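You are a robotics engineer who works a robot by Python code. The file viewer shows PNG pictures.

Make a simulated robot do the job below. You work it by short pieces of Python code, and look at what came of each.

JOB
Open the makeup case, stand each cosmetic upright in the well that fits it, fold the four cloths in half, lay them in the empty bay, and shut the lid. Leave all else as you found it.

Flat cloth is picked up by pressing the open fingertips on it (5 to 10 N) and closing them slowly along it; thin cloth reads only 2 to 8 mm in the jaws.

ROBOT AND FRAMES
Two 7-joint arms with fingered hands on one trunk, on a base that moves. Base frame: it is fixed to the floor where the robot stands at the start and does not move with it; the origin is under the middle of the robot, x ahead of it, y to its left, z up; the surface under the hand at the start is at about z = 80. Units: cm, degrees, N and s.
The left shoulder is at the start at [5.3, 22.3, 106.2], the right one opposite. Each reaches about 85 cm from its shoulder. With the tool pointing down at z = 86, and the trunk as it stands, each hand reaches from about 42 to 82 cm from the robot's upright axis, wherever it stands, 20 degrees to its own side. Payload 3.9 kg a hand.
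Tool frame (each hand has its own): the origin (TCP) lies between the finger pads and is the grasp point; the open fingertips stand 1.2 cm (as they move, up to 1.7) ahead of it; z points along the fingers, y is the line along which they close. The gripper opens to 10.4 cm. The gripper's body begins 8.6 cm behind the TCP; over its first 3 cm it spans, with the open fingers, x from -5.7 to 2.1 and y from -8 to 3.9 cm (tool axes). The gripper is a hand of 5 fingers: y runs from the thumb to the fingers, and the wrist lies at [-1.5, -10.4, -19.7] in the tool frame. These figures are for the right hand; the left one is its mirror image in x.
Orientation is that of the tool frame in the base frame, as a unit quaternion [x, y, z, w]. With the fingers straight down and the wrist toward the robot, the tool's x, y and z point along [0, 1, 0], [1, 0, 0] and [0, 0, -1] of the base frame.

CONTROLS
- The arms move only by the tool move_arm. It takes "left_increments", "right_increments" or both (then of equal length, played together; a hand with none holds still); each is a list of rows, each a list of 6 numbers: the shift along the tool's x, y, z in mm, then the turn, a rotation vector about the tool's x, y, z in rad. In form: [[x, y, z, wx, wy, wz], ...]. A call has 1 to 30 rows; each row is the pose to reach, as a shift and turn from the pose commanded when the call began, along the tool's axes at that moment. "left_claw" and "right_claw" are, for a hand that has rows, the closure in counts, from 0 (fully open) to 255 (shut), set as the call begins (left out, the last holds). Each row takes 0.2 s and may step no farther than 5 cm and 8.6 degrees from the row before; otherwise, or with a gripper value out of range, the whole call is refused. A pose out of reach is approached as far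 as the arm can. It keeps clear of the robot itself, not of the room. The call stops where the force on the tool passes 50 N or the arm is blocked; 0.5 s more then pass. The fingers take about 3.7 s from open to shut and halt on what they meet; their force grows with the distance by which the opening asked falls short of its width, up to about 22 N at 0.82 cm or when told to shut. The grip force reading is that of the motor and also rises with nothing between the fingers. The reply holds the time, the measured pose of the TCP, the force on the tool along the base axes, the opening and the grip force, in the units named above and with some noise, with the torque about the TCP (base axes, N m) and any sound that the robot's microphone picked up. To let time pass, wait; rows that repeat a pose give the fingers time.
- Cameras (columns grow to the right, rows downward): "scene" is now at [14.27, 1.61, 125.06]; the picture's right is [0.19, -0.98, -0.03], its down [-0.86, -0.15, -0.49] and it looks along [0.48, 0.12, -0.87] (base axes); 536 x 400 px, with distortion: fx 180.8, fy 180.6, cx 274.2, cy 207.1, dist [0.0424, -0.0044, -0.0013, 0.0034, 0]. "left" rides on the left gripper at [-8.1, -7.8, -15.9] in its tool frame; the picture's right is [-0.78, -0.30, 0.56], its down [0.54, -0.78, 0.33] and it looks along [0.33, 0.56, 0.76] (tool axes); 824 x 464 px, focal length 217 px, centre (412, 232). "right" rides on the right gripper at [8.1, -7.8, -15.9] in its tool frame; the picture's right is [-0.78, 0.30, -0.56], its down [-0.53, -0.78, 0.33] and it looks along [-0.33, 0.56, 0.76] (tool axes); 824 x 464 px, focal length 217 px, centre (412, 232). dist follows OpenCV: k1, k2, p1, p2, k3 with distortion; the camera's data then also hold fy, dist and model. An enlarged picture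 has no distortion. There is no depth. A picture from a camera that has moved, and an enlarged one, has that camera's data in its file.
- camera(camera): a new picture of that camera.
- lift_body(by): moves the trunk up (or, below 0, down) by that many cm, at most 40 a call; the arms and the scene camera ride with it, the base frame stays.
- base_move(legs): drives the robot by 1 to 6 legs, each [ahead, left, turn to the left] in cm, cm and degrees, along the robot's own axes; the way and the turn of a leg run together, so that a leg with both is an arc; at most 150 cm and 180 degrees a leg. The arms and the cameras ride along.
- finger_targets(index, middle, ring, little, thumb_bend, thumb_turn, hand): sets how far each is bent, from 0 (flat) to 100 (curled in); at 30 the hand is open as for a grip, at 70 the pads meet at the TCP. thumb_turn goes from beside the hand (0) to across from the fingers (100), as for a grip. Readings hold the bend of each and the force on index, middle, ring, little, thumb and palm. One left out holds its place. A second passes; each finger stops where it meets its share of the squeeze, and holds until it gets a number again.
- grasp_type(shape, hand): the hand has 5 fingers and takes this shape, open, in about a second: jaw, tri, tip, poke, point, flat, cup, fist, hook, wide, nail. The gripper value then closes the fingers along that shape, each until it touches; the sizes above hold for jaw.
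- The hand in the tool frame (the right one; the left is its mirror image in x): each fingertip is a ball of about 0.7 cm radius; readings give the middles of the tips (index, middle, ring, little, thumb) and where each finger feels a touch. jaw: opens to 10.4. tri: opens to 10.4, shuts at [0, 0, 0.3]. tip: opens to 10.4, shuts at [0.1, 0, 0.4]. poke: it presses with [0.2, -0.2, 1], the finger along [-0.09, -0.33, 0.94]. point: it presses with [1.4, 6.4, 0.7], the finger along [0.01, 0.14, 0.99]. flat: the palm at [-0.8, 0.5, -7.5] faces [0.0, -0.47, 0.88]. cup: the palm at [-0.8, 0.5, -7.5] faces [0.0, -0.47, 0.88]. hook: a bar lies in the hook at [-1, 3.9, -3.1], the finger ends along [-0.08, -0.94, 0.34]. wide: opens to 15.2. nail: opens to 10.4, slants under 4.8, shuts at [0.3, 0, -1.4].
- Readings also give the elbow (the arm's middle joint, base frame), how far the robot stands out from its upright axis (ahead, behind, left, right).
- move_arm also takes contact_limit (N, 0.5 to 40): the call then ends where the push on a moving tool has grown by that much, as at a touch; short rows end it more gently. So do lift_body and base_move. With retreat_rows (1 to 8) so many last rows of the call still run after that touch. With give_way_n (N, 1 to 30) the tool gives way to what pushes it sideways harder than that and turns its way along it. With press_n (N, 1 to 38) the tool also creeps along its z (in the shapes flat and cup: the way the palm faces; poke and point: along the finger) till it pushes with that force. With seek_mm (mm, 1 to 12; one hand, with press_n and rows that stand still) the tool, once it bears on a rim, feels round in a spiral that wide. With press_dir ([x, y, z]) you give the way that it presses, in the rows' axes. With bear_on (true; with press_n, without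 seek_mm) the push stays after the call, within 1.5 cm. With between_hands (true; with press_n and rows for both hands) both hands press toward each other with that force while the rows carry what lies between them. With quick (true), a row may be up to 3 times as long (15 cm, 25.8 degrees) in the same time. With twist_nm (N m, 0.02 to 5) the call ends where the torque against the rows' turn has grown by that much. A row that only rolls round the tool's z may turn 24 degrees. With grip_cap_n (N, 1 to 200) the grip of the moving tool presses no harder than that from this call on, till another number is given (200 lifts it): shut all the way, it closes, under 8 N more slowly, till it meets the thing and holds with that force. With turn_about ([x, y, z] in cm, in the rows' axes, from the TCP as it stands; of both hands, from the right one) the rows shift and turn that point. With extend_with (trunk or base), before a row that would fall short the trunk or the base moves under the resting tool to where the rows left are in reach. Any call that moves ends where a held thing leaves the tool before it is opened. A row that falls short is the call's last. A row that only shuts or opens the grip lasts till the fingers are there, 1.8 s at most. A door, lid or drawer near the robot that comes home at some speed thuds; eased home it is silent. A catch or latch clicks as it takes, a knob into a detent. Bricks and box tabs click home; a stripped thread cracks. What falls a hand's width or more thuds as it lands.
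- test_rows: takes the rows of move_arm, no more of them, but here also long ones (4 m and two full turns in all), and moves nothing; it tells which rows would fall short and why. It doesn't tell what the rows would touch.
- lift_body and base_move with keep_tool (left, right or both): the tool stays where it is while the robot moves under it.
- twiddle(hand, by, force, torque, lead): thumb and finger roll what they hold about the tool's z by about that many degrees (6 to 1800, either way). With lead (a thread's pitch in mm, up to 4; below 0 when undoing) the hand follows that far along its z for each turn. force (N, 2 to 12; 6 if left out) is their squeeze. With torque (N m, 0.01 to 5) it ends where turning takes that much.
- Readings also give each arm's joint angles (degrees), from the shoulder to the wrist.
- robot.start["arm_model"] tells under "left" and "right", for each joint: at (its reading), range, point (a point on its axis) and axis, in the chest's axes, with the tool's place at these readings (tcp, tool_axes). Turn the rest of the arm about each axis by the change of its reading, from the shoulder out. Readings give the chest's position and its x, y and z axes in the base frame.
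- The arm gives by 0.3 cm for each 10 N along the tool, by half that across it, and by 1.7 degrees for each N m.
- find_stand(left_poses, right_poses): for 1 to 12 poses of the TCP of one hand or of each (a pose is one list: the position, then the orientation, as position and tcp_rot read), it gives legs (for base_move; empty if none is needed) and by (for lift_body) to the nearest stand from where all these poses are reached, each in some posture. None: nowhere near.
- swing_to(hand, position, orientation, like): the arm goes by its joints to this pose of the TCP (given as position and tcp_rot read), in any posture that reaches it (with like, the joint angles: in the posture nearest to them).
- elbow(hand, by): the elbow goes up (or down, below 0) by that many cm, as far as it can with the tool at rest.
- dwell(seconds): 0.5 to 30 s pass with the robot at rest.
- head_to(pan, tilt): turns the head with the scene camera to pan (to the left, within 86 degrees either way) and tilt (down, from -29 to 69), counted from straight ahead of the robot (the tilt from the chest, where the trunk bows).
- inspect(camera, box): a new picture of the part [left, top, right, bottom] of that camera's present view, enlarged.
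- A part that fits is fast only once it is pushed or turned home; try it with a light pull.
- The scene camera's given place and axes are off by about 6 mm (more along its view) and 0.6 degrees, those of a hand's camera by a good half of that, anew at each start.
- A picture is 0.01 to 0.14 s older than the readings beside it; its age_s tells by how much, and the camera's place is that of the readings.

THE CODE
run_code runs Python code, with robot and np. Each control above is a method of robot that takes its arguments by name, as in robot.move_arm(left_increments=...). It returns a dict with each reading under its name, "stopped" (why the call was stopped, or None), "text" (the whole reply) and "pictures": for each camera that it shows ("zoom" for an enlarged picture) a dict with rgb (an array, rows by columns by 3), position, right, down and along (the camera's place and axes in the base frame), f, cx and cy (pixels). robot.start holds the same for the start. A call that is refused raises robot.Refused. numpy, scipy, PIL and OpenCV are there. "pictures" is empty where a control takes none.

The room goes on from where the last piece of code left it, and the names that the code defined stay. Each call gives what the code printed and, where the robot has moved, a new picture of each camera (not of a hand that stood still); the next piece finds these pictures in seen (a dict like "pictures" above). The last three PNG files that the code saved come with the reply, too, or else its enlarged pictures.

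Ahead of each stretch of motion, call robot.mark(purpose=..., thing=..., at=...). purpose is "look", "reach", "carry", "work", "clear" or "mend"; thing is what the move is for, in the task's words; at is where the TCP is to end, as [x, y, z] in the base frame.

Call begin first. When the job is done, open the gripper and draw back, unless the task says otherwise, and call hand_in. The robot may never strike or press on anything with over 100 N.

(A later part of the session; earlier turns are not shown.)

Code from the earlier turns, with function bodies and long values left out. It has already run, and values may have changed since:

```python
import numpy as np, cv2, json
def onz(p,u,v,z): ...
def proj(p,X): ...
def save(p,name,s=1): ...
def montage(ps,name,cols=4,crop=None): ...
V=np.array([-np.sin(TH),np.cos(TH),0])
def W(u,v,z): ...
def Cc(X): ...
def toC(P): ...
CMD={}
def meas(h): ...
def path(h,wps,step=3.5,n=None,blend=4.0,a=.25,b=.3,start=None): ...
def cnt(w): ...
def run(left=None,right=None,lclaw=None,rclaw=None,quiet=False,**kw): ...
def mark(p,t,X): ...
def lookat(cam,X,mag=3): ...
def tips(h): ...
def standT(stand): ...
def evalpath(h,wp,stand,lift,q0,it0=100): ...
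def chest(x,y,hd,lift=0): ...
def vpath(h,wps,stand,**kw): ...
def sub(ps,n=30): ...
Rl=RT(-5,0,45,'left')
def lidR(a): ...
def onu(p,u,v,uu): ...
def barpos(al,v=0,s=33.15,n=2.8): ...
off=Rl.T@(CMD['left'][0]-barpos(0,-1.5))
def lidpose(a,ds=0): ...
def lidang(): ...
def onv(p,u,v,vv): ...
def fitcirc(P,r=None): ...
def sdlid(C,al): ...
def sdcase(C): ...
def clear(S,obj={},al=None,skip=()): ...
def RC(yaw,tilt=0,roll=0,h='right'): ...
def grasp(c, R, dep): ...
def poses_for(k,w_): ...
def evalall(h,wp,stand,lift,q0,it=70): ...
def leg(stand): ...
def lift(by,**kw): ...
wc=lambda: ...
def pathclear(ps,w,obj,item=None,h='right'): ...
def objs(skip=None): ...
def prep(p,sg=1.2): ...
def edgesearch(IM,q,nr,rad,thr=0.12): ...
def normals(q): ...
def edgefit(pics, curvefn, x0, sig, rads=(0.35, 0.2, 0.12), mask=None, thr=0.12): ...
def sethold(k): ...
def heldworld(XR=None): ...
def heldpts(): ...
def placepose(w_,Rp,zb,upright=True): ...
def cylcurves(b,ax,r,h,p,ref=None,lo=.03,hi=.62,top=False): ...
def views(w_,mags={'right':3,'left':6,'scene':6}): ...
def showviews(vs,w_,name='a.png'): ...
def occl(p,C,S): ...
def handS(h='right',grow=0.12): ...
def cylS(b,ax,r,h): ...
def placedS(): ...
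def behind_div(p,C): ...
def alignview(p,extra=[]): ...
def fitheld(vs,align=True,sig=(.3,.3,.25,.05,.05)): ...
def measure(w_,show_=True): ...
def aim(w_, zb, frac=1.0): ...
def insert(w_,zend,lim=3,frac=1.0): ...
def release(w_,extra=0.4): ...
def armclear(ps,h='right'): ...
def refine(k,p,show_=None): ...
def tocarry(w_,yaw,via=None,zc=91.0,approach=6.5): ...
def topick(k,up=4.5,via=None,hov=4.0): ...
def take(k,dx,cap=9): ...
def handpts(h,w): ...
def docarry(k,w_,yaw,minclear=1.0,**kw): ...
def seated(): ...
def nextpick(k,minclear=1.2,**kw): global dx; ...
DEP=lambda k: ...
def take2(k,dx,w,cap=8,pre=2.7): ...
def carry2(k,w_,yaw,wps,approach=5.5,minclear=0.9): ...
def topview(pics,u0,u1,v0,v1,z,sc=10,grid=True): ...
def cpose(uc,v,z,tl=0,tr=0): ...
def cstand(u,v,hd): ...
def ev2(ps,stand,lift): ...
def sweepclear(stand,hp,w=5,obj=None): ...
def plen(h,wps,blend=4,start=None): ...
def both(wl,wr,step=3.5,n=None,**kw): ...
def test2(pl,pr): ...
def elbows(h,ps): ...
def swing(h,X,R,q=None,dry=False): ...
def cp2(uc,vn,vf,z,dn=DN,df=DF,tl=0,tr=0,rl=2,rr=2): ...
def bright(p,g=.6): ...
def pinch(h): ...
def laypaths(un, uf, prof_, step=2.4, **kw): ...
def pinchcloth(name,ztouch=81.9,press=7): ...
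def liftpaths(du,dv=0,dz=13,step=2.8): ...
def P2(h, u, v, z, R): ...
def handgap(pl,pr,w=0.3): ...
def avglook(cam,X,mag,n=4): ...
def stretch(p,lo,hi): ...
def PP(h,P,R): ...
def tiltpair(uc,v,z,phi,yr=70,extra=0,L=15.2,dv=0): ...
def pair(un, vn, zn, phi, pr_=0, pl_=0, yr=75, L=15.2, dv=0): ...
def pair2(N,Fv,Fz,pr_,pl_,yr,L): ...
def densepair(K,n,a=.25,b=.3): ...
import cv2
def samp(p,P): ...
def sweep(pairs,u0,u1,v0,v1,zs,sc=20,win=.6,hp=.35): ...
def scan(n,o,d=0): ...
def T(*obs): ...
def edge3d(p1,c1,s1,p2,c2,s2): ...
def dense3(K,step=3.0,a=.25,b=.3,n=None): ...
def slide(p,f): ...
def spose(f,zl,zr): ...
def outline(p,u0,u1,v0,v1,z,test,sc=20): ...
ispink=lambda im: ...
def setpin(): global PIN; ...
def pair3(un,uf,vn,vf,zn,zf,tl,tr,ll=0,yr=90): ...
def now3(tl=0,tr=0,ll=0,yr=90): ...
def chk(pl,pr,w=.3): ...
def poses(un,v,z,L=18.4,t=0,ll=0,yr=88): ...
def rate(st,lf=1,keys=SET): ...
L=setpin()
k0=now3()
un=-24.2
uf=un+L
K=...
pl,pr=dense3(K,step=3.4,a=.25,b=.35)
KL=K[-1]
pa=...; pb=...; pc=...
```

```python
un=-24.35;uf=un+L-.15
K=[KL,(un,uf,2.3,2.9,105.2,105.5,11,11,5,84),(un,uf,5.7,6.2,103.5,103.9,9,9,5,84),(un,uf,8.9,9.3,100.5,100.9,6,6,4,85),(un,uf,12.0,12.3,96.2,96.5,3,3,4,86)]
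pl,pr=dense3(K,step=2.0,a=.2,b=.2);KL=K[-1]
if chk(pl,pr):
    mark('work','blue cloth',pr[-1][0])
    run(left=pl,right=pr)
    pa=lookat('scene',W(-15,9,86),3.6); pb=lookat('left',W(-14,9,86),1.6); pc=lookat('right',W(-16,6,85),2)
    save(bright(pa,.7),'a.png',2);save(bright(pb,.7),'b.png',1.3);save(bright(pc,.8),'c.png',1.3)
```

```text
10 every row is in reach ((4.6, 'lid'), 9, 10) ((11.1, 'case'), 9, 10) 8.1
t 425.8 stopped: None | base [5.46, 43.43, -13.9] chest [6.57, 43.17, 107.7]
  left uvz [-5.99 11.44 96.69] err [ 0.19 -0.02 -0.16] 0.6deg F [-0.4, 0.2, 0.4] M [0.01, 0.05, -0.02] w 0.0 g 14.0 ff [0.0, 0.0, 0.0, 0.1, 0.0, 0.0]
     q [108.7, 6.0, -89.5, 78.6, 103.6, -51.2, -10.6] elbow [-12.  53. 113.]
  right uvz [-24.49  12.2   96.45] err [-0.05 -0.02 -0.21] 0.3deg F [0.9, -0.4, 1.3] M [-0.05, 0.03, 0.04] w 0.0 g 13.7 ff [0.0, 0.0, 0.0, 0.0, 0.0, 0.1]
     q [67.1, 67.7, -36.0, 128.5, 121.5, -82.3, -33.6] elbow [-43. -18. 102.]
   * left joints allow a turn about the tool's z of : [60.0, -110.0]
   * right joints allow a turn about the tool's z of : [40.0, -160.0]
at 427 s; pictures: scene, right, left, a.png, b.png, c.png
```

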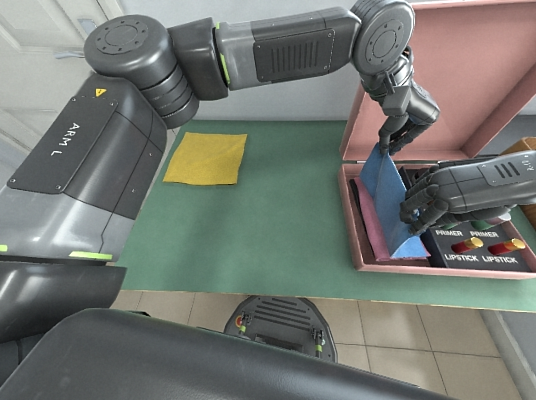

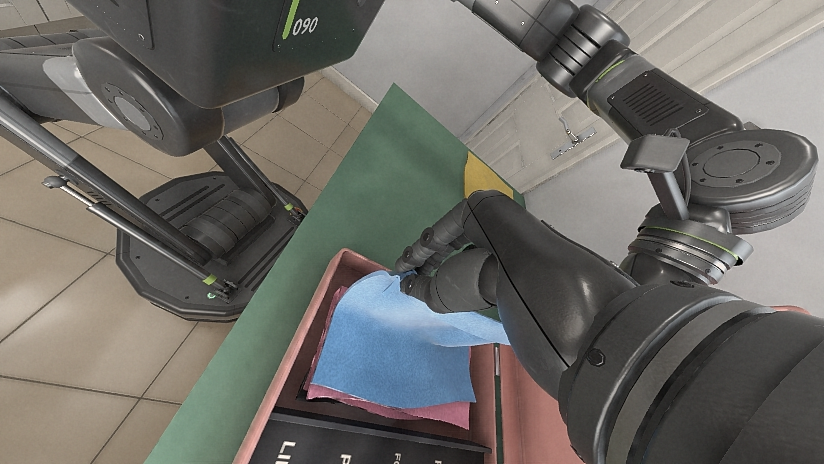

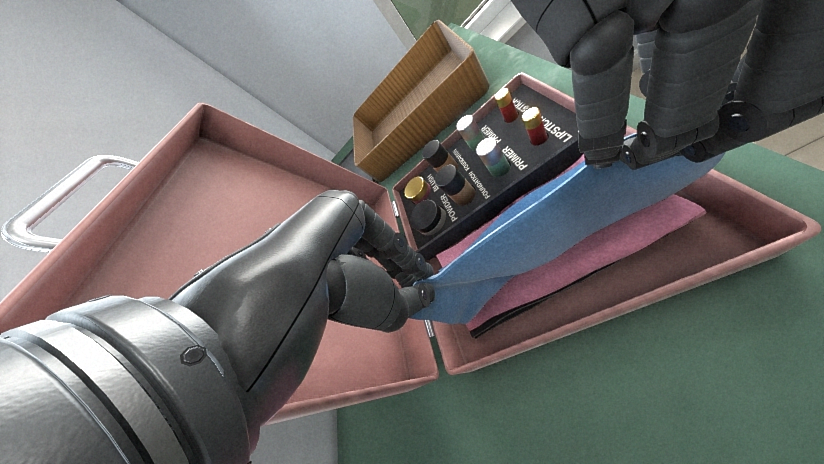

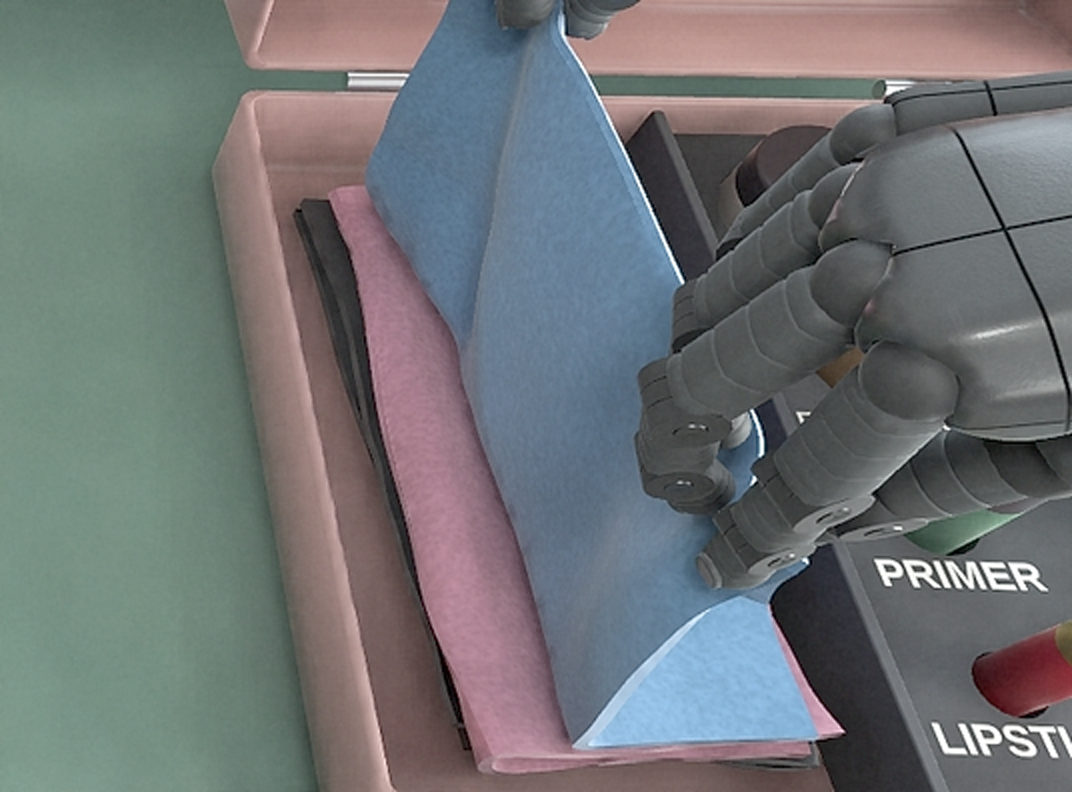

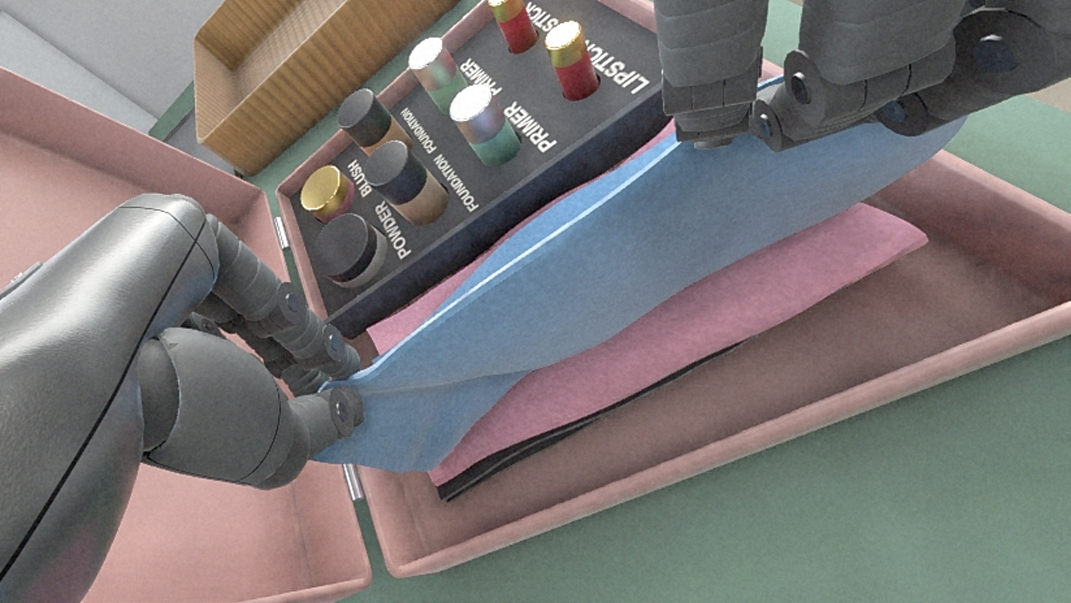

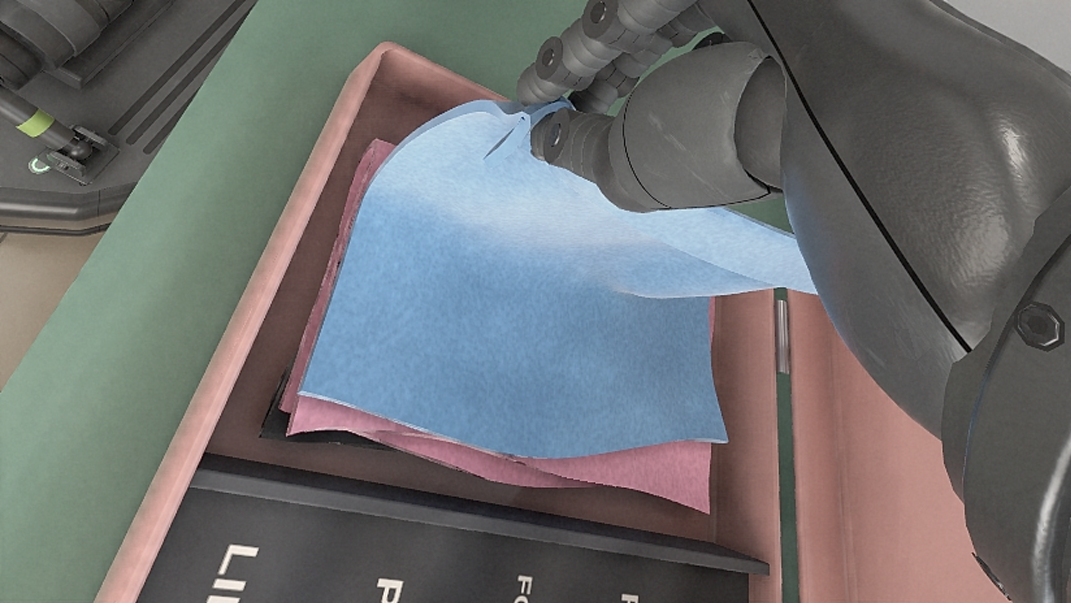

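```python
n_=T((pa,815,738,2),(pc,299,393,1.3));print(n_,[Cc(onz(pc,727/1.3,442/1.3,z)) for z in (83.8,84.3,84.8)],[Cc(onz(pc,550/1.3,458/1.3,z)) for z in (84.5,)])
print('flap near',T((pa,768,602,2),(pc,485,159,1.3)),Cc(pinch('right')),Cc(pinch('left')))
```

```text
(array([-26.08,   2.79,  84.12]), [0.11, 0.11]) [array([-1.87,  4.96, 83.8 ]), array([-2.44,  4.94, 84.3 ]), array([-3.  ,  4.91, 84.8 ])] [array([-14.21,   2.57,  84.5 ])]
flap near (array([-25.61,  10.31,  94.04]), [0.05, 0.05]) [-24.37  12.02  96.01] [-6.05 12.2  96.29]
at 427 s; pictures: none, as the robot has not moved
```

```python
vn,vf=7.3,8.1
K=[KL,(un,uf,12.2,12.7,93.6,93.8,2,2,3,87),(un,uf,vn+2.4,vf+2.5,90.5,90.6,0,0,2,88),(un,uf,vn,vf,87.8,87.8,0,0,2,88)]
pl,pr=dense3(K,step=1.9,a=.2,b=.3);KL=K[-1]
if chk(pl,pr):
    mark('work','blue cloth',pr[-1][0])
    run(left=pl,right=pr)
    pa=lookat('scene',W(-15,9,85),4); pb=lookat('left',W(-12,9,85),1.6); pc=lookat('right',W(-18,7,85),1.8)
    save(bright(pa,.8),'a.png',2);save(bright(pb,.8),'b.png',1.3);save(bright(pc,.8),'c.png',1.3)
```

```text
7 every row is in reach ((2.9, 'lid'), 6, 7) ((3.7, 'case'), 6, 7) 8.1
t 431.7 stopped: None | base [5.46, 43.43, -13.9] chest [6.58, 43.09, 107.59]
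  left uvz [-6.05  7.19 87.94] err [ 0.11 -0.05 -0.17] 0.3deg F [-0.3, 0.2, 0.3] M [-0.01, 0.01, 0.01] w 0.0 g 14.6 ff [0.0, 0.0, 0.1, 0.0, 0.0, 0.0]
     q [101.2, -3.5, -94.1, 67.8, 101.1, -48.3, -13.4] elbow [-13.  48. 109.]
  right uvz [-24.52   7.55  88.01] err [-0.08  0.02 -0.24] 0.2deg F [0.5, -0.4, 1.0] M [-0.03, 0.0, 0.02] w 0.0 g 14.1 ff [0.1, 0.1, 0.0, 0.0, 0.0, 0.0]
     q [52.2, 76.7, -38.3, 126.7, 116.8, -76.3, -52.4] elbow [-49. -19. 102.]
   * left joints allow a turn about the tool's z of : [40.0, -80.0]
   * right joints allow a turn about the tool's z of : [50.0, -160.0]
at 433 s; pictures: scene, right, left, a.png, b.png, c.png
```

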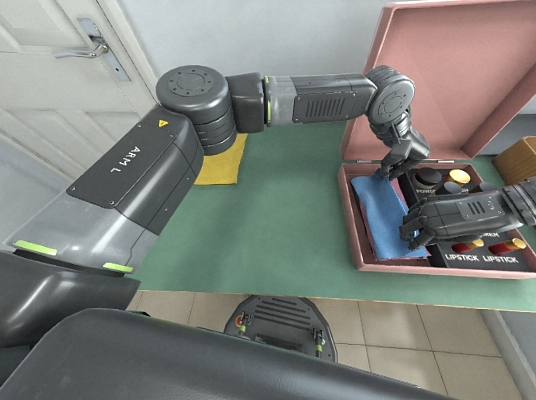

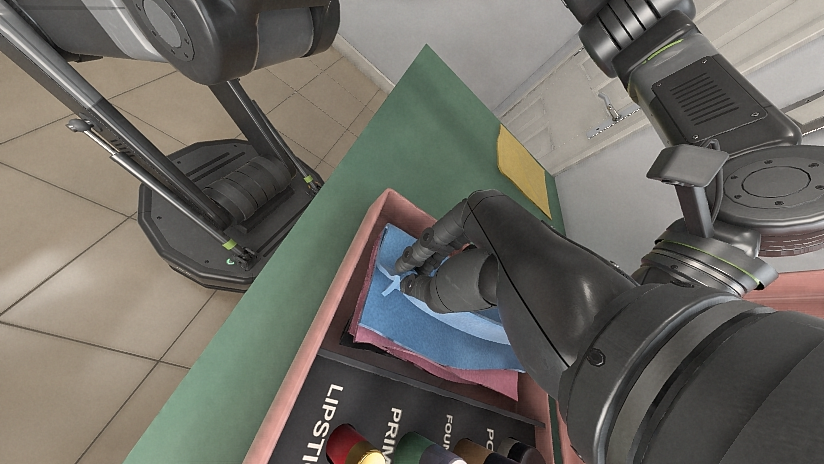

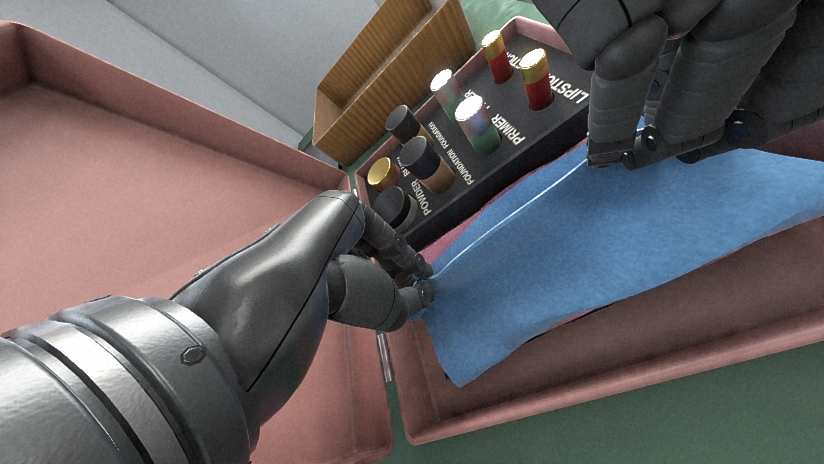

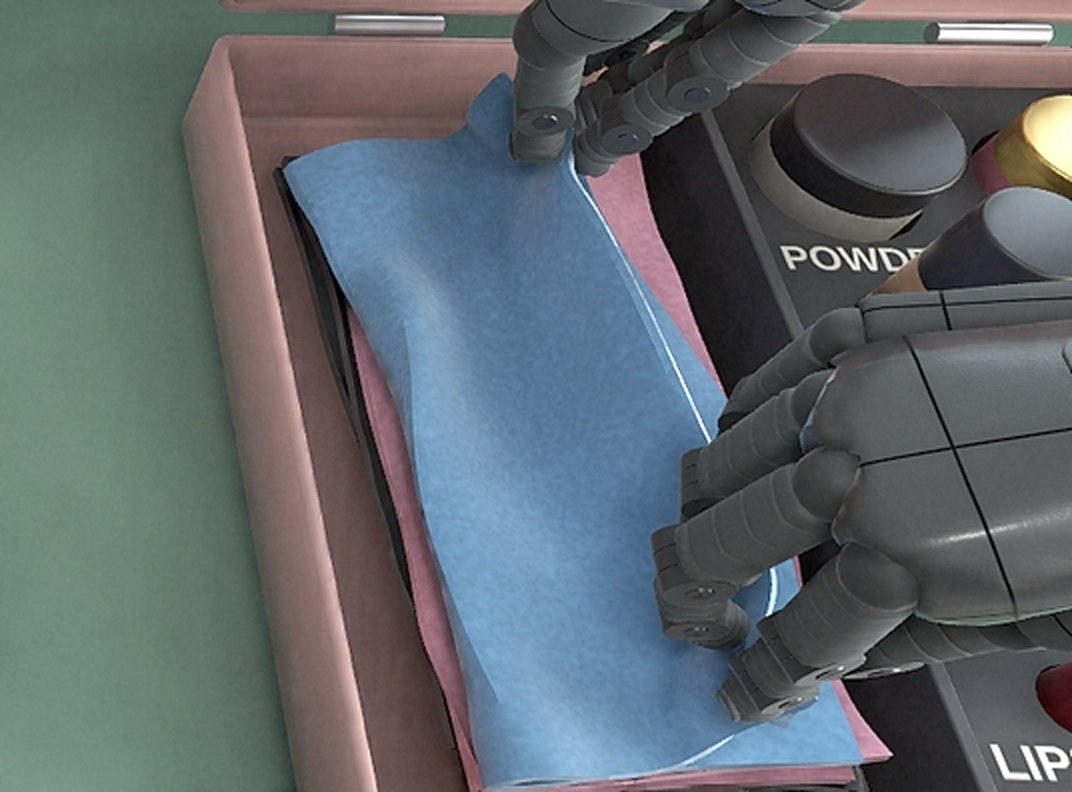

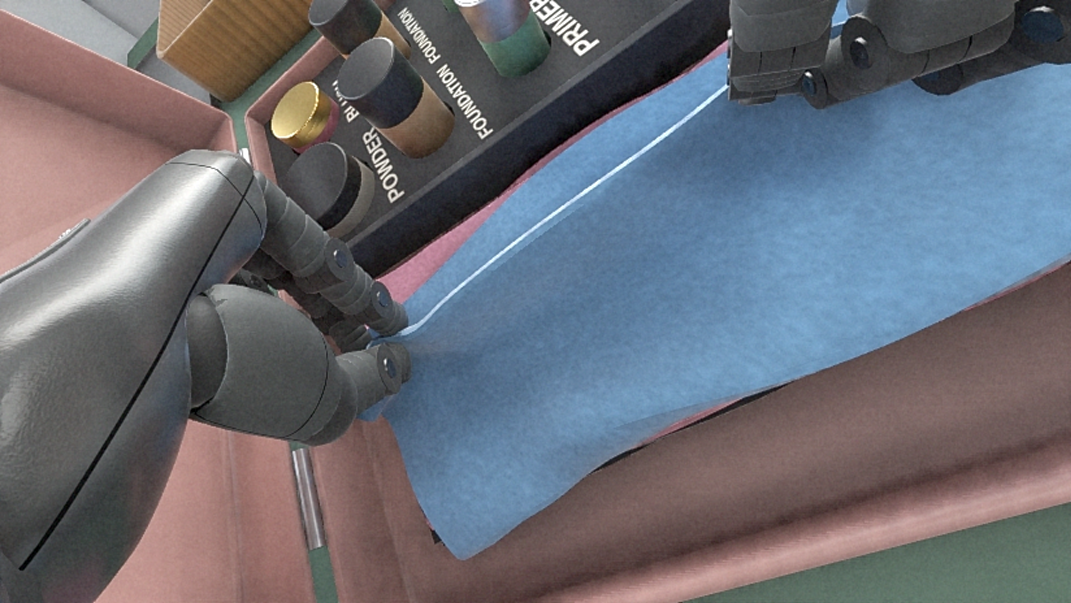

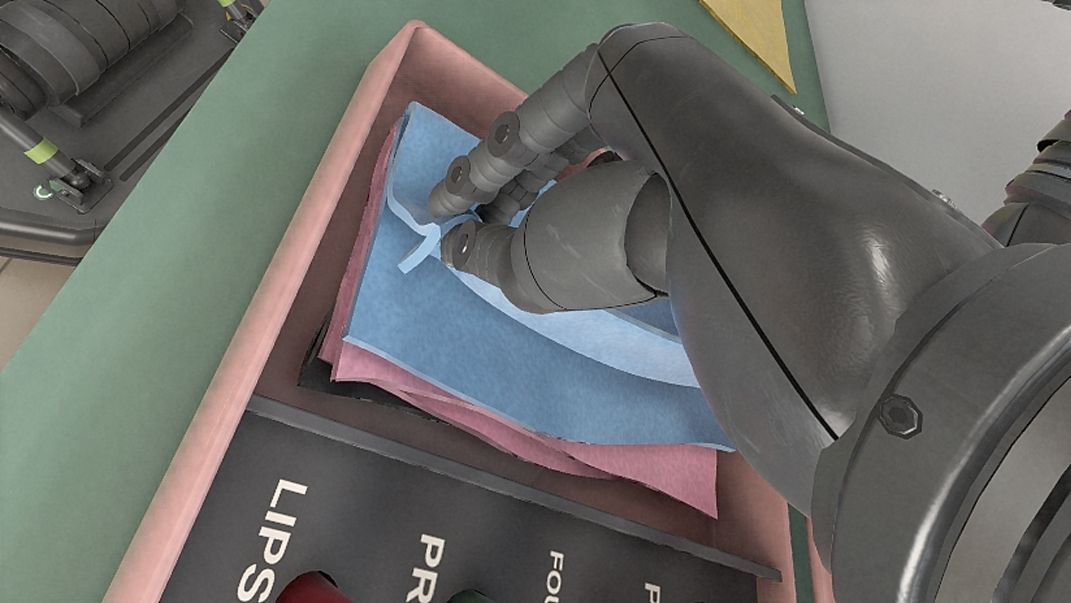

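```python
Xl,Rl0=CMD['left'];Xr,Rr0=CMD['right']
pl1=path('left',[(Xl+[0,0,1.0]+.3*V,Rl0)],n=3,a=.6,b=0);pr1=path('right',[(Xr+[0,0,1.0]+.3*V,Rr0)],n=3,a=.6,b=0)
pl2=path('left',[(Xl+[0,0,4]+1*V,Rl0),(W(-6,24,95),Rl0)],n=8,start=pl1[-1],a=.1);pr2=path('right',[(Xr+[0,0,4]+1*V,Rr0),(W(-24,24,95),Rr0)],n=8,start=pr1[-1],a=.1)
if chk(pl1+pl2,pr1+pr2,3.6):
    mark('clear','blue cloth',pr2[-1][0])
    run(left=pl1+pl2,right=pr1+pr2,lclaw=cnt(3.6),rclaw=cnt(3.6))
    pa=lookat('scene',W(-15,9,85),4); pb=lookat('left',W(-12,8,85),3); pc=lookat('right',W(-15,8,85),2.2)
    save(bright(pa,.8),'a.png',2);save(bright(pb,.8),'b.png',1.3);save(bright(pc,.8),'c.png',1.3)
```

```text
11 every row is in reach ((3.0, 'lid'), 0, 11) ((3.9, 'case'), 0, 11) 8.1
t 438.5 stopped: None | base [5.46, 43.43, -13.9] chest [6.61, 43.27, 107.7]
  left uvz [-5.85 24.02 94.81] err [ 0.16  0.01 -0.19] 0.3deg F [-0.2, 0.1, 0.4] M [0.0, -0.04, 0.01] w 3.65 g 0.1 ff [0.1, 0.0, 0.1, 0.0, 0.0, 0.0]
     q [107.1, 25.7, -89.3, 96.1, 104.9, -54.8, -13.0] elbow [-13.  65. 112.]
  right uvz [-24.06  24.02  94.77] err [-0.05  0.03 -0.23] 0.2deg F [0.1, -0.1, 1.4] M [-0.09, 0.01, 0.01] w 3.72 g 0.0 ff [0.0, 0.1, 0.0, 0.1, 0.1, 0.0]
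     q [76.0, 44.1, -48.4, 133.4, 103.5, -80.9, -10.3] elbow [-31. -12.  99.]
   * left joints allow a turn about the tool's z of : [140.0, -190.0]
   * right joints allow a turn about the tool's z of : [30.0, -180.0]
at 438 s; pictures: scene, right, left, a.png, b.png, c.png
```

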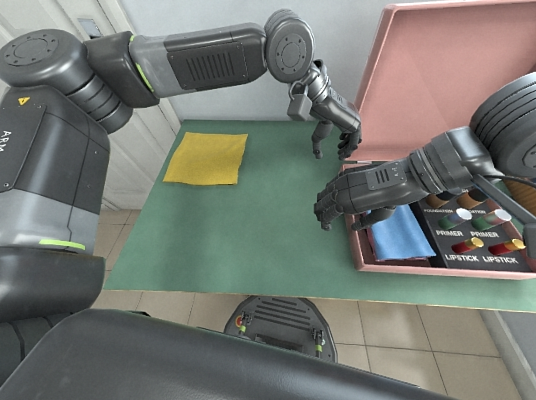

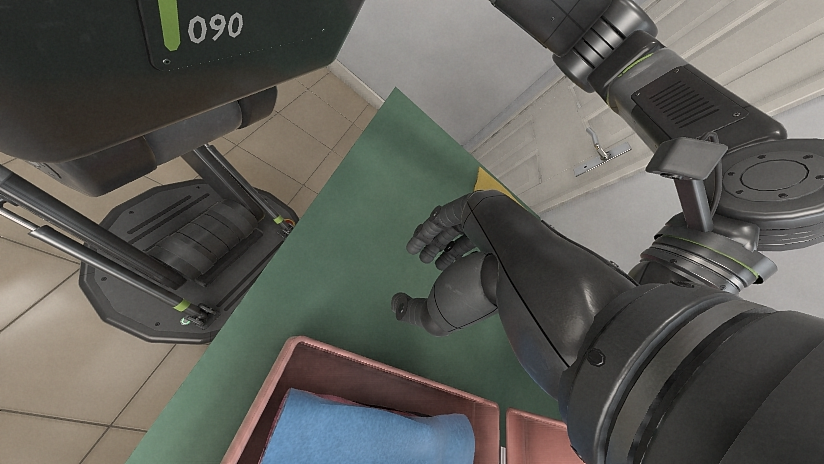

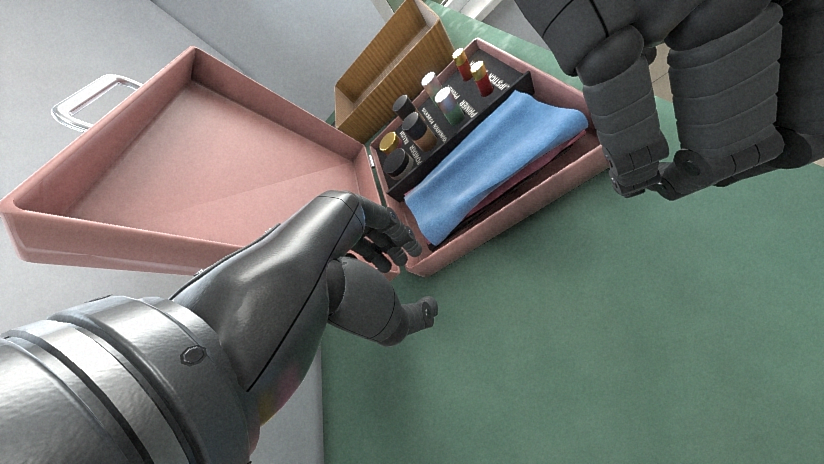

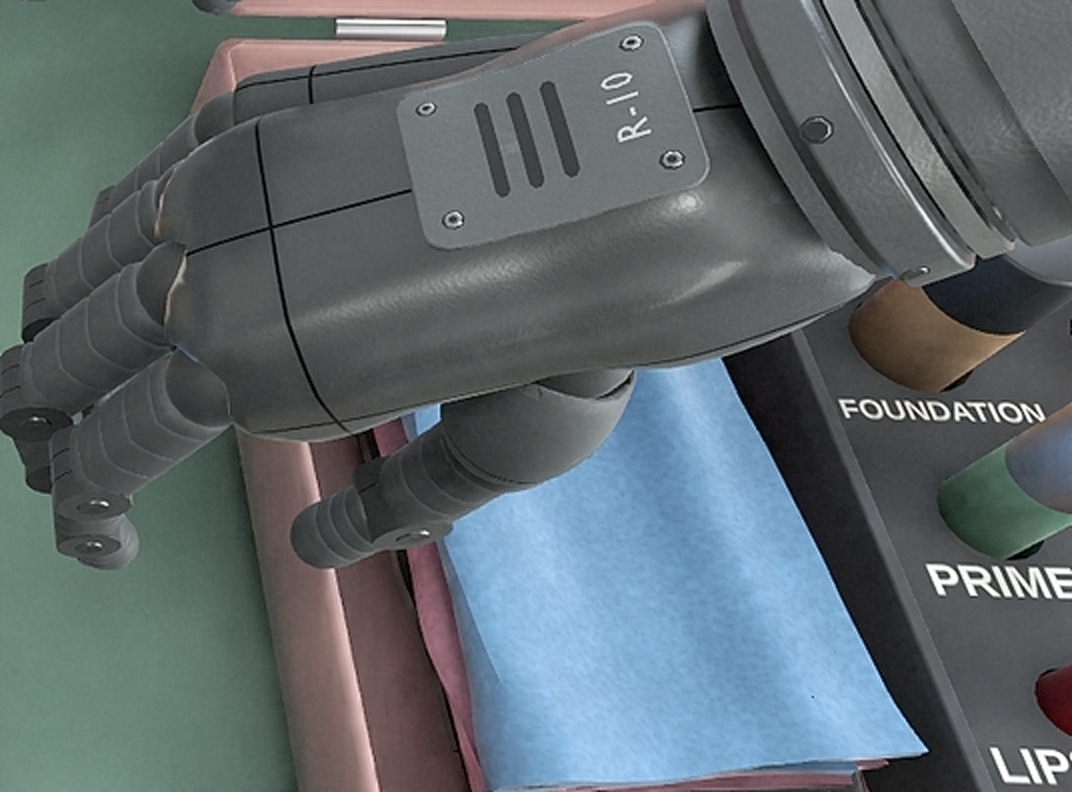

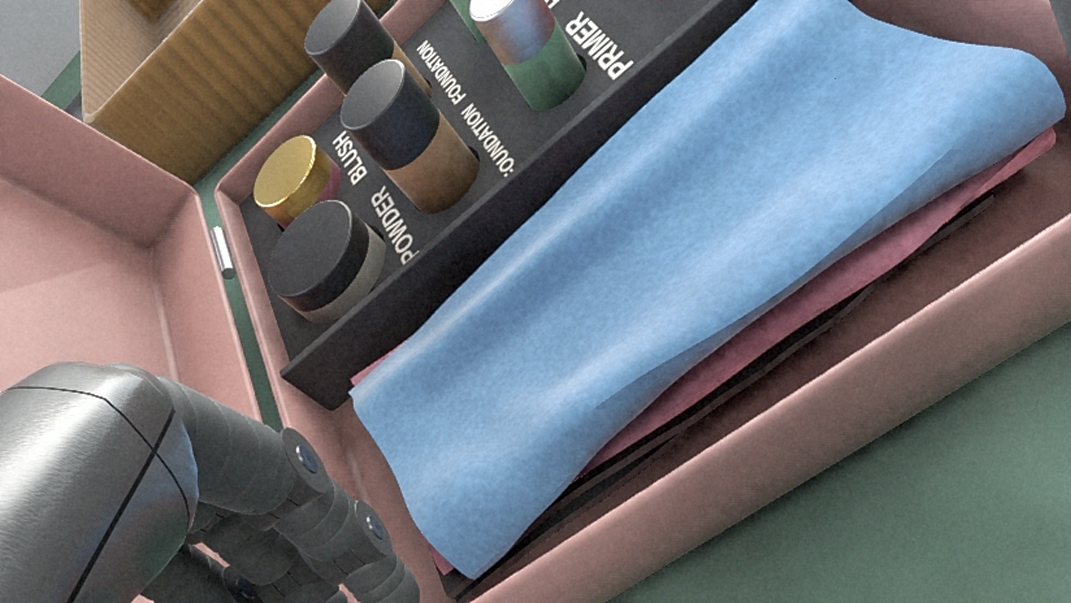

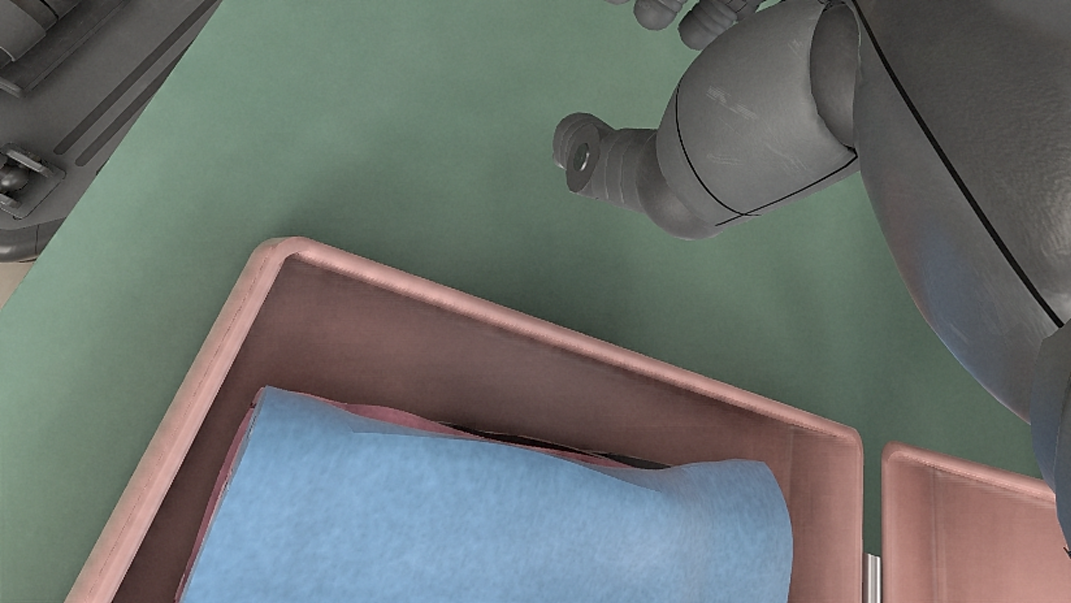

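```python
gl=(W(16.2,52.2,83.1),RC(-90,0,2,'left'));gr=(W(-2.05,52.9,83.1),RC(90,0,2,'right'))
pl,pr=both([(W(-3.5,33,94),gl[1]),(W(13.5,50,88.5),gl[1]),gl],[(W(-21.7,33,94),gr[1]),(W(-4.7,50.6,88.5),gr[1]),gr],step=3.6,blend=5)
print(elbows('right',pr),elbows('left',pl))
if chk(pl,pr,3.6):
    mark('reach','yellow cloth',gr[0]-[0,0,1.5])
    run(left=pl,right=pr)
    print(toC(tips('left'))[[0,1,2,4]],toC(tips('right'))[[0,1,2,4]])
    pb=lookat('left',W(16.2,52,81),3); pc=lookat('right',W(-2,52,81),3)
    for p_,h in ((pb,'left'),(pc,'right')):
        p_['rgb']=np.ascontiguousarray(p_['rgb'])
        for t_ in tips(h)[[0,1,2,4]]:
            x,y=proj(p_,[t_[0],t_[1],80.55])[0];cv2.circle(p_['rgb'],(int(x),int(y)),4,(255,0,0),-1)
    montage([bright(pb,.8),bright(pc,.8)],'b.png',2)
```

```text
((5.4, 'lipB'), np.float64(0.0)) ((6.7, 'wall'), np.float64(0.0))
15 every row is in reach ((1.4, 'table'), 14, 15) ((1.4, 'table'), 14, 15) 8.3
t 442.7 stopped: None | base [5.46, 43.43, -13.9] chest [6.84, 43.52, 107.6]
  left uvz [16.31 52.18 82.77] err [ 0.11 -0.03 -0.33] 0.4deg F [-0.1, 0.1, 0.2] M [-0.02, -0.01, -0.01] w 3.65 g 0.1 ff [0.1, 0.1, 0.0, 0.0, 0.1, 0.0]
     q [92.1, 27.5, -83.5, 27.4, 123.1, -82.5, -85.1] elbow [-13.  66. 104.]
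  right uvz [-2.02 52.85 82.92] err [ 0.02 -0.05 -0.18] 0.1deg F [0.2, -0.5, 1.0] M [0.0, 0.02, 0.01] w 3.72 g 0.0 ff [0.0, 0.1, 0.0, 0.0, 0.0, 0.0]
     q [89.3, -12.6, -84.8, 54.2, 102.2, -58.6, -39.1] elbow [-19.  17. 102.]
   * left joints allow a turn about the tool's z of : [0.0, -190.0]
   * right joints allow a turn about the tool's z of : [100.0, -20.0]
[[15.74 49.7  82.48]
 [17.41 49.67 82.49]
 [19.   49.64 82.82]
 [16.35 54.79 82.37]] [[-2.63 55.39 82.63]
 [-0.88 55.38 82.62]
 [ 0.75 55.41 83.02]
 [-1.94 50.26 82.52]]
at 443 s; pictures: scene, right, left, b.png
```

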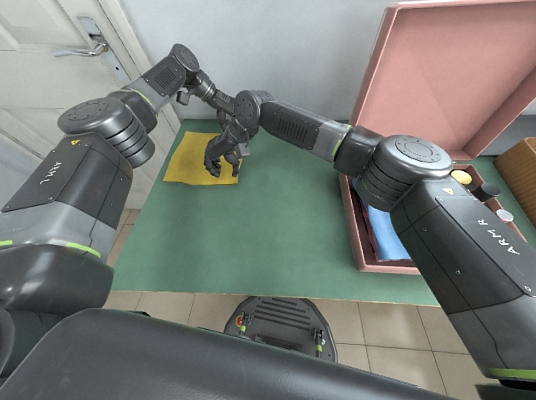

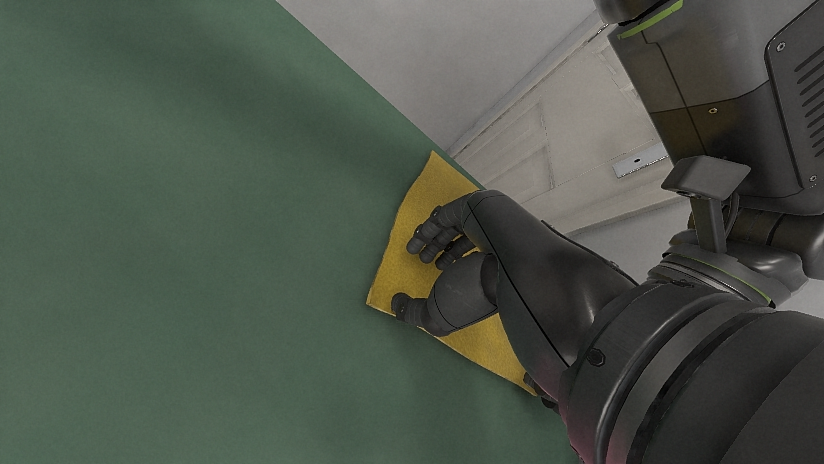

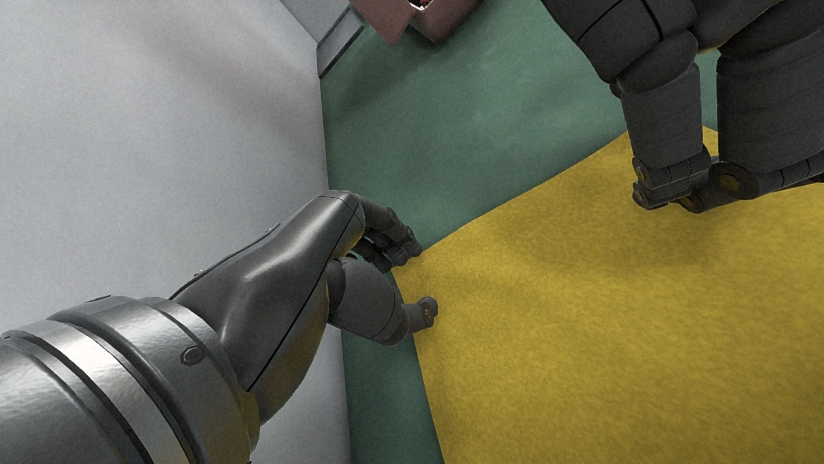

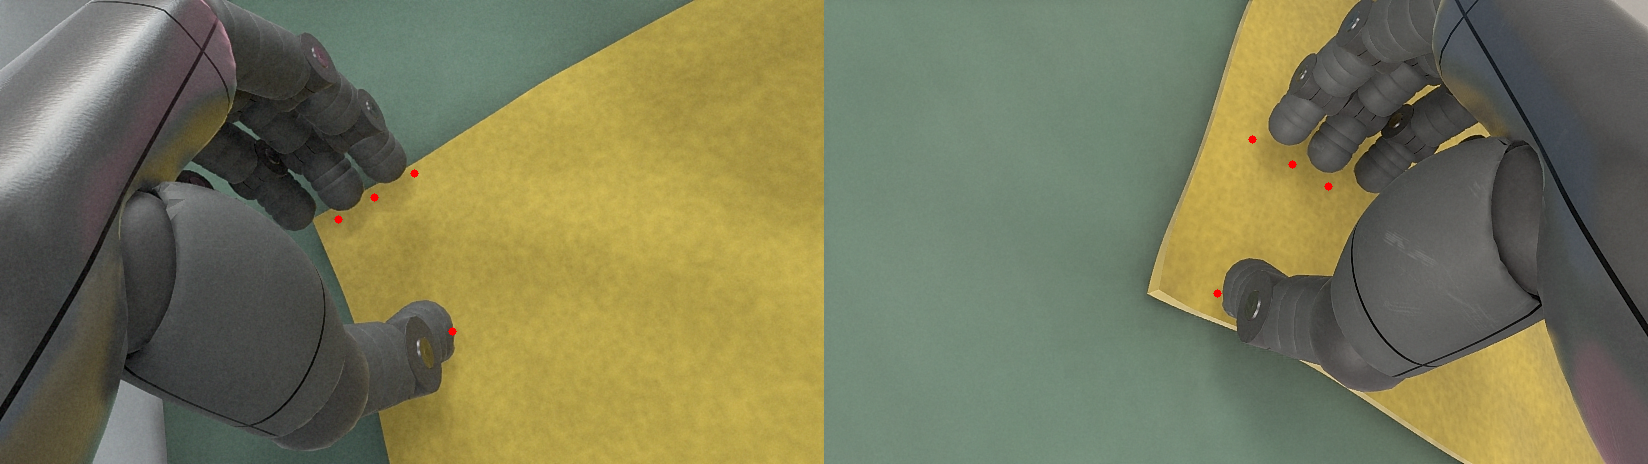

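```python
print(Cc(meas('left')[0]),Cc(meas('right')[0]))
print(Rl,off)
```

```text
[16.31 52.18 82.77] [-2.02 52.85 82.92]
[[ 0.09  0.7   0.7 ]
 [ 1.   -0.06 -0.06]
 [ 0.    0.71 -0.71]] [-0.  -0.1  0.9]
at 443 s; pictures: none, as the robot has not moved
```

```python
mark('reach','yellow cloth',CMD['right'][0]+[0,0,-1.2])
pinchcloth('yellow cloth',ztouch=81.7,press=6)
```

```text
pressed [-0.4, 1.3, 7.4] [0.9, -0.5, 5.7] [[15.7  49.68 81.23]
 [17.37 49.65 81.25]
 [16.32 54.77 81.14]] [[-2.63 55.37 81.14]
 [-0.88 55.36 81.14]
 [-1.94 50.24 81.03]]
t 448.9 stopped: None | base [5.46, 43.43, -13.9] chest [6.7, 43.52, 107.61]
  left uvz [16.3  52.21 81.48] err [0. 0. 0.] 0.0deg F [-0.3, 1.7, 6.0] M [0.12, -0.02, 0.01] w 0.0 g 7.3 ff [0.0, 0.1, 0.1, 0.0, 0.1, 0.0]
     q [90.8, 26.3, -82.8, 25.0, 122.5, -82.3, -86.8] elbow [-12.  65. 104.]
  right uvz [-1.99 52.89 81.51] err [0. 0. 0.] 0.0deg F [1.2, -0.2, 6.1] M [-0.08, 0.02, 0.05] w 0.0 g 6.9 ff [0.1, 0.0, 0.1, 0.0, 0.0, 0.0]
     q [87.7, -13.0, -85.0, 53.0, 101.5, -57.9, -40.4] elbow [-19.  17. 102.]
   * left_mean force : [-0.51, 1.79, 5.86]
   * right_mean force : [1.14, -0.03, 6.09]
   * left joints allow a turn about the tool's z of : [0.0, -190.0]
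   * right joints allow a turn about the tool's z of : [100.0, -20.0]
[[15.68 52.38 81.25]
 [17.33 52.31 81.16]
 [16.27 54.12 81.1 ]] [[-2.67 53.29 80.98]
 [-0.86 53.35 81.13]
 [-2.07 51.63 81.04]]
at 449 s; pictures: scene, right, left, a.png
```

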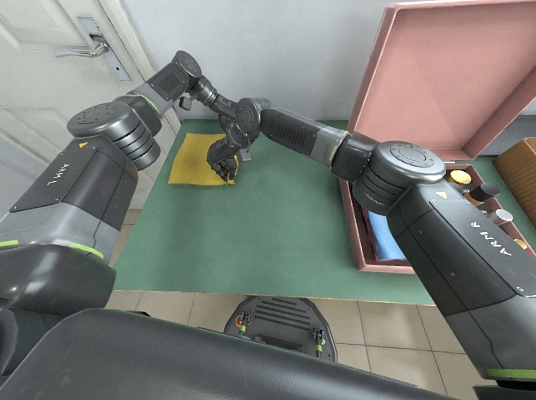

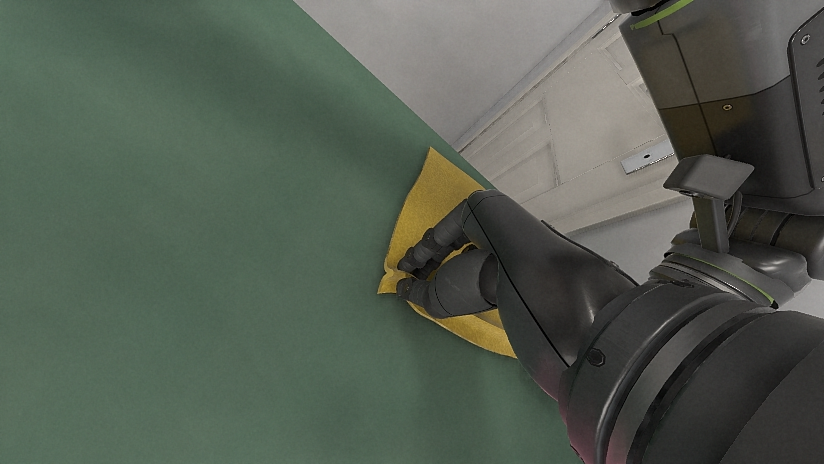

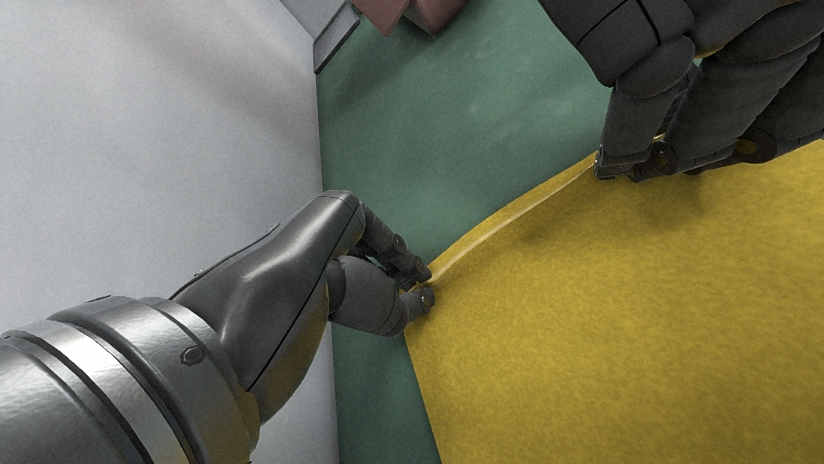

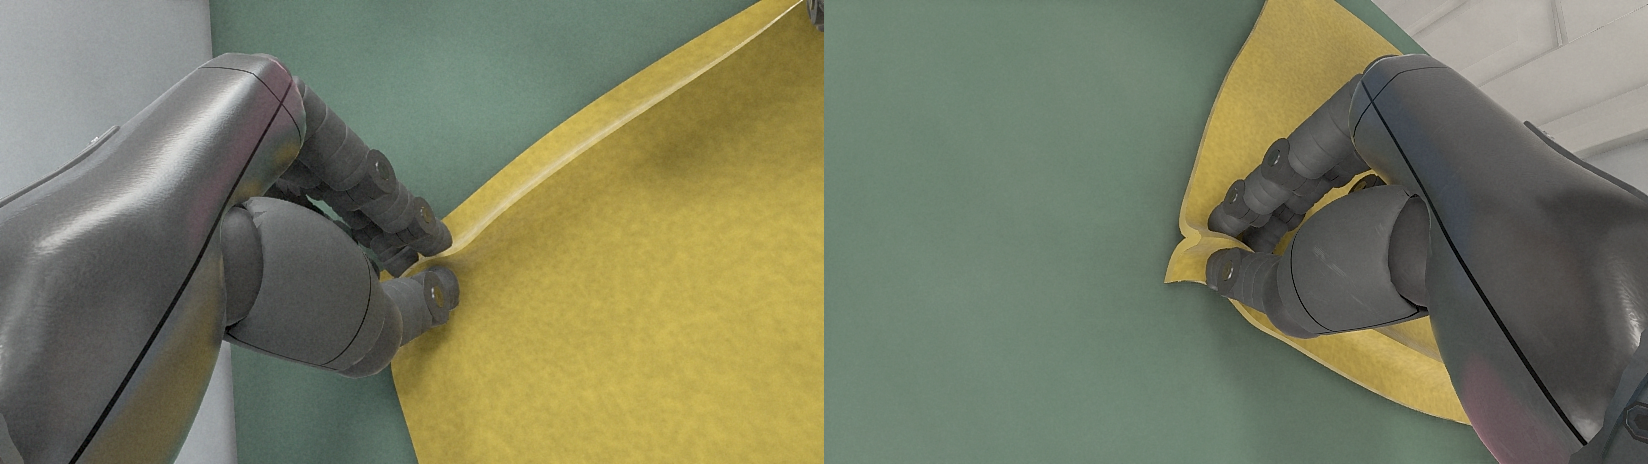

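```python
L=setpin();k0=now3();print(L,np.round(k0,2))
un0,uf0,vn0,vf0,zn0,zf0=k0[:6]
dL=L-.15
K=[k0,(un0-.7,uf0-.8,vn0-.2,vf0-.5,85.5,85.5,0,0,0,90),
   (-9,-9+dL,50,50.2,95.5,95.5,3,3,1,88),
   (-20,-20+dL,41,41,105.5,105.5,9,9,4,85),
   (-24.35,-24.35+dL,28,28,109.8,109.8,12,12,5,84),
   (-24.35,-24.35+dL,14,14,110.3,110.3,12,12,5,84),
   (-24.35,-24.35+dL,3.4,3.4,109.4,109.4,12,12,5,84)]
pl,pr=dense3(K,step=3.4,a=.25,b=.35)
print(chk(pl,pr),elbows('left',pl),elbows('right',pr))
```

```text
18.318234474867445 [-1.91 16.39 52.48 53.23 81.05 81.15  0.    0.    0.   90.  ]
29 every row is in reach ((0.5, 'table'), 0, 29) ((0.5, 'table'), 0, 29) 7.9
True ((6.6, 'wall'), np.float64(0.0)) ((11.4, 'case'), np.float64(0.0))
at 449 s; pictures: scene
```

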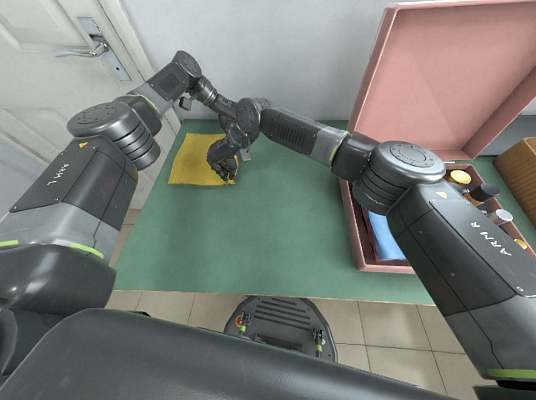

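```python
mark('carry','yellow cloth',pr[-1][0])
r=run(left=pl,right=pr,lclaw=255,rclaw=255,grip_cap_n=14)
print(np.round(now3(12,12,5,84),2))
pa=avglook('right',W(-16,6,90),1.3,2);pb=avglook('scene',W(-16,6,92),2.5,2)
save(bright(pa,.8),'a.png',1);save(pb,'b.png',1)
```

```text
t 455.9 stopped: None | base [5.46, 43.43, -13.9] chest [6.53, 43.1, 107.73]
  left uvz [ -6.26   2.46 109.82] err [ 0.06 -0.01 -0.11] 0.4deg F [-0.9, 0.2, 0.0] M [-0.02, 0.04, 0.0] w 0.0 g 14.3 ff [0.0, 0.0, 0.0, 0.0, 0.1, 0.0]
     q [119.4, -8.6, -85.1, 55.0, 117.0, -52.5, -19.2] elbow [-16.  46. 119.]
  right uvz [-24.53   3.77 109.68] err [-0.15  0.07 -0.26] 0.2deg F [0.9, -0.2, 1.4] M [-0.15, 0.0, 0.02] w 0.0 g 14.2 ff [0.1, 0.1, 0.0, 0.0, 0.0, 0.0]
     q [93.6, 76.4, -47.0, 107.4, 144.1, -93.5, -41.7] elbow [-47. -20. 108.]
   * left joints allow a turn about the tool's z of : [20.0, -50.0]
   * right joints allow a turn about the tool's z of : [230.0, -50.0]
[-24.35  -6.18   3.4    3.4  109.4  109.4   12.    12.     5.    84.  ]
at 457 s; pictures: scene, right, left, a.png, b.png
```

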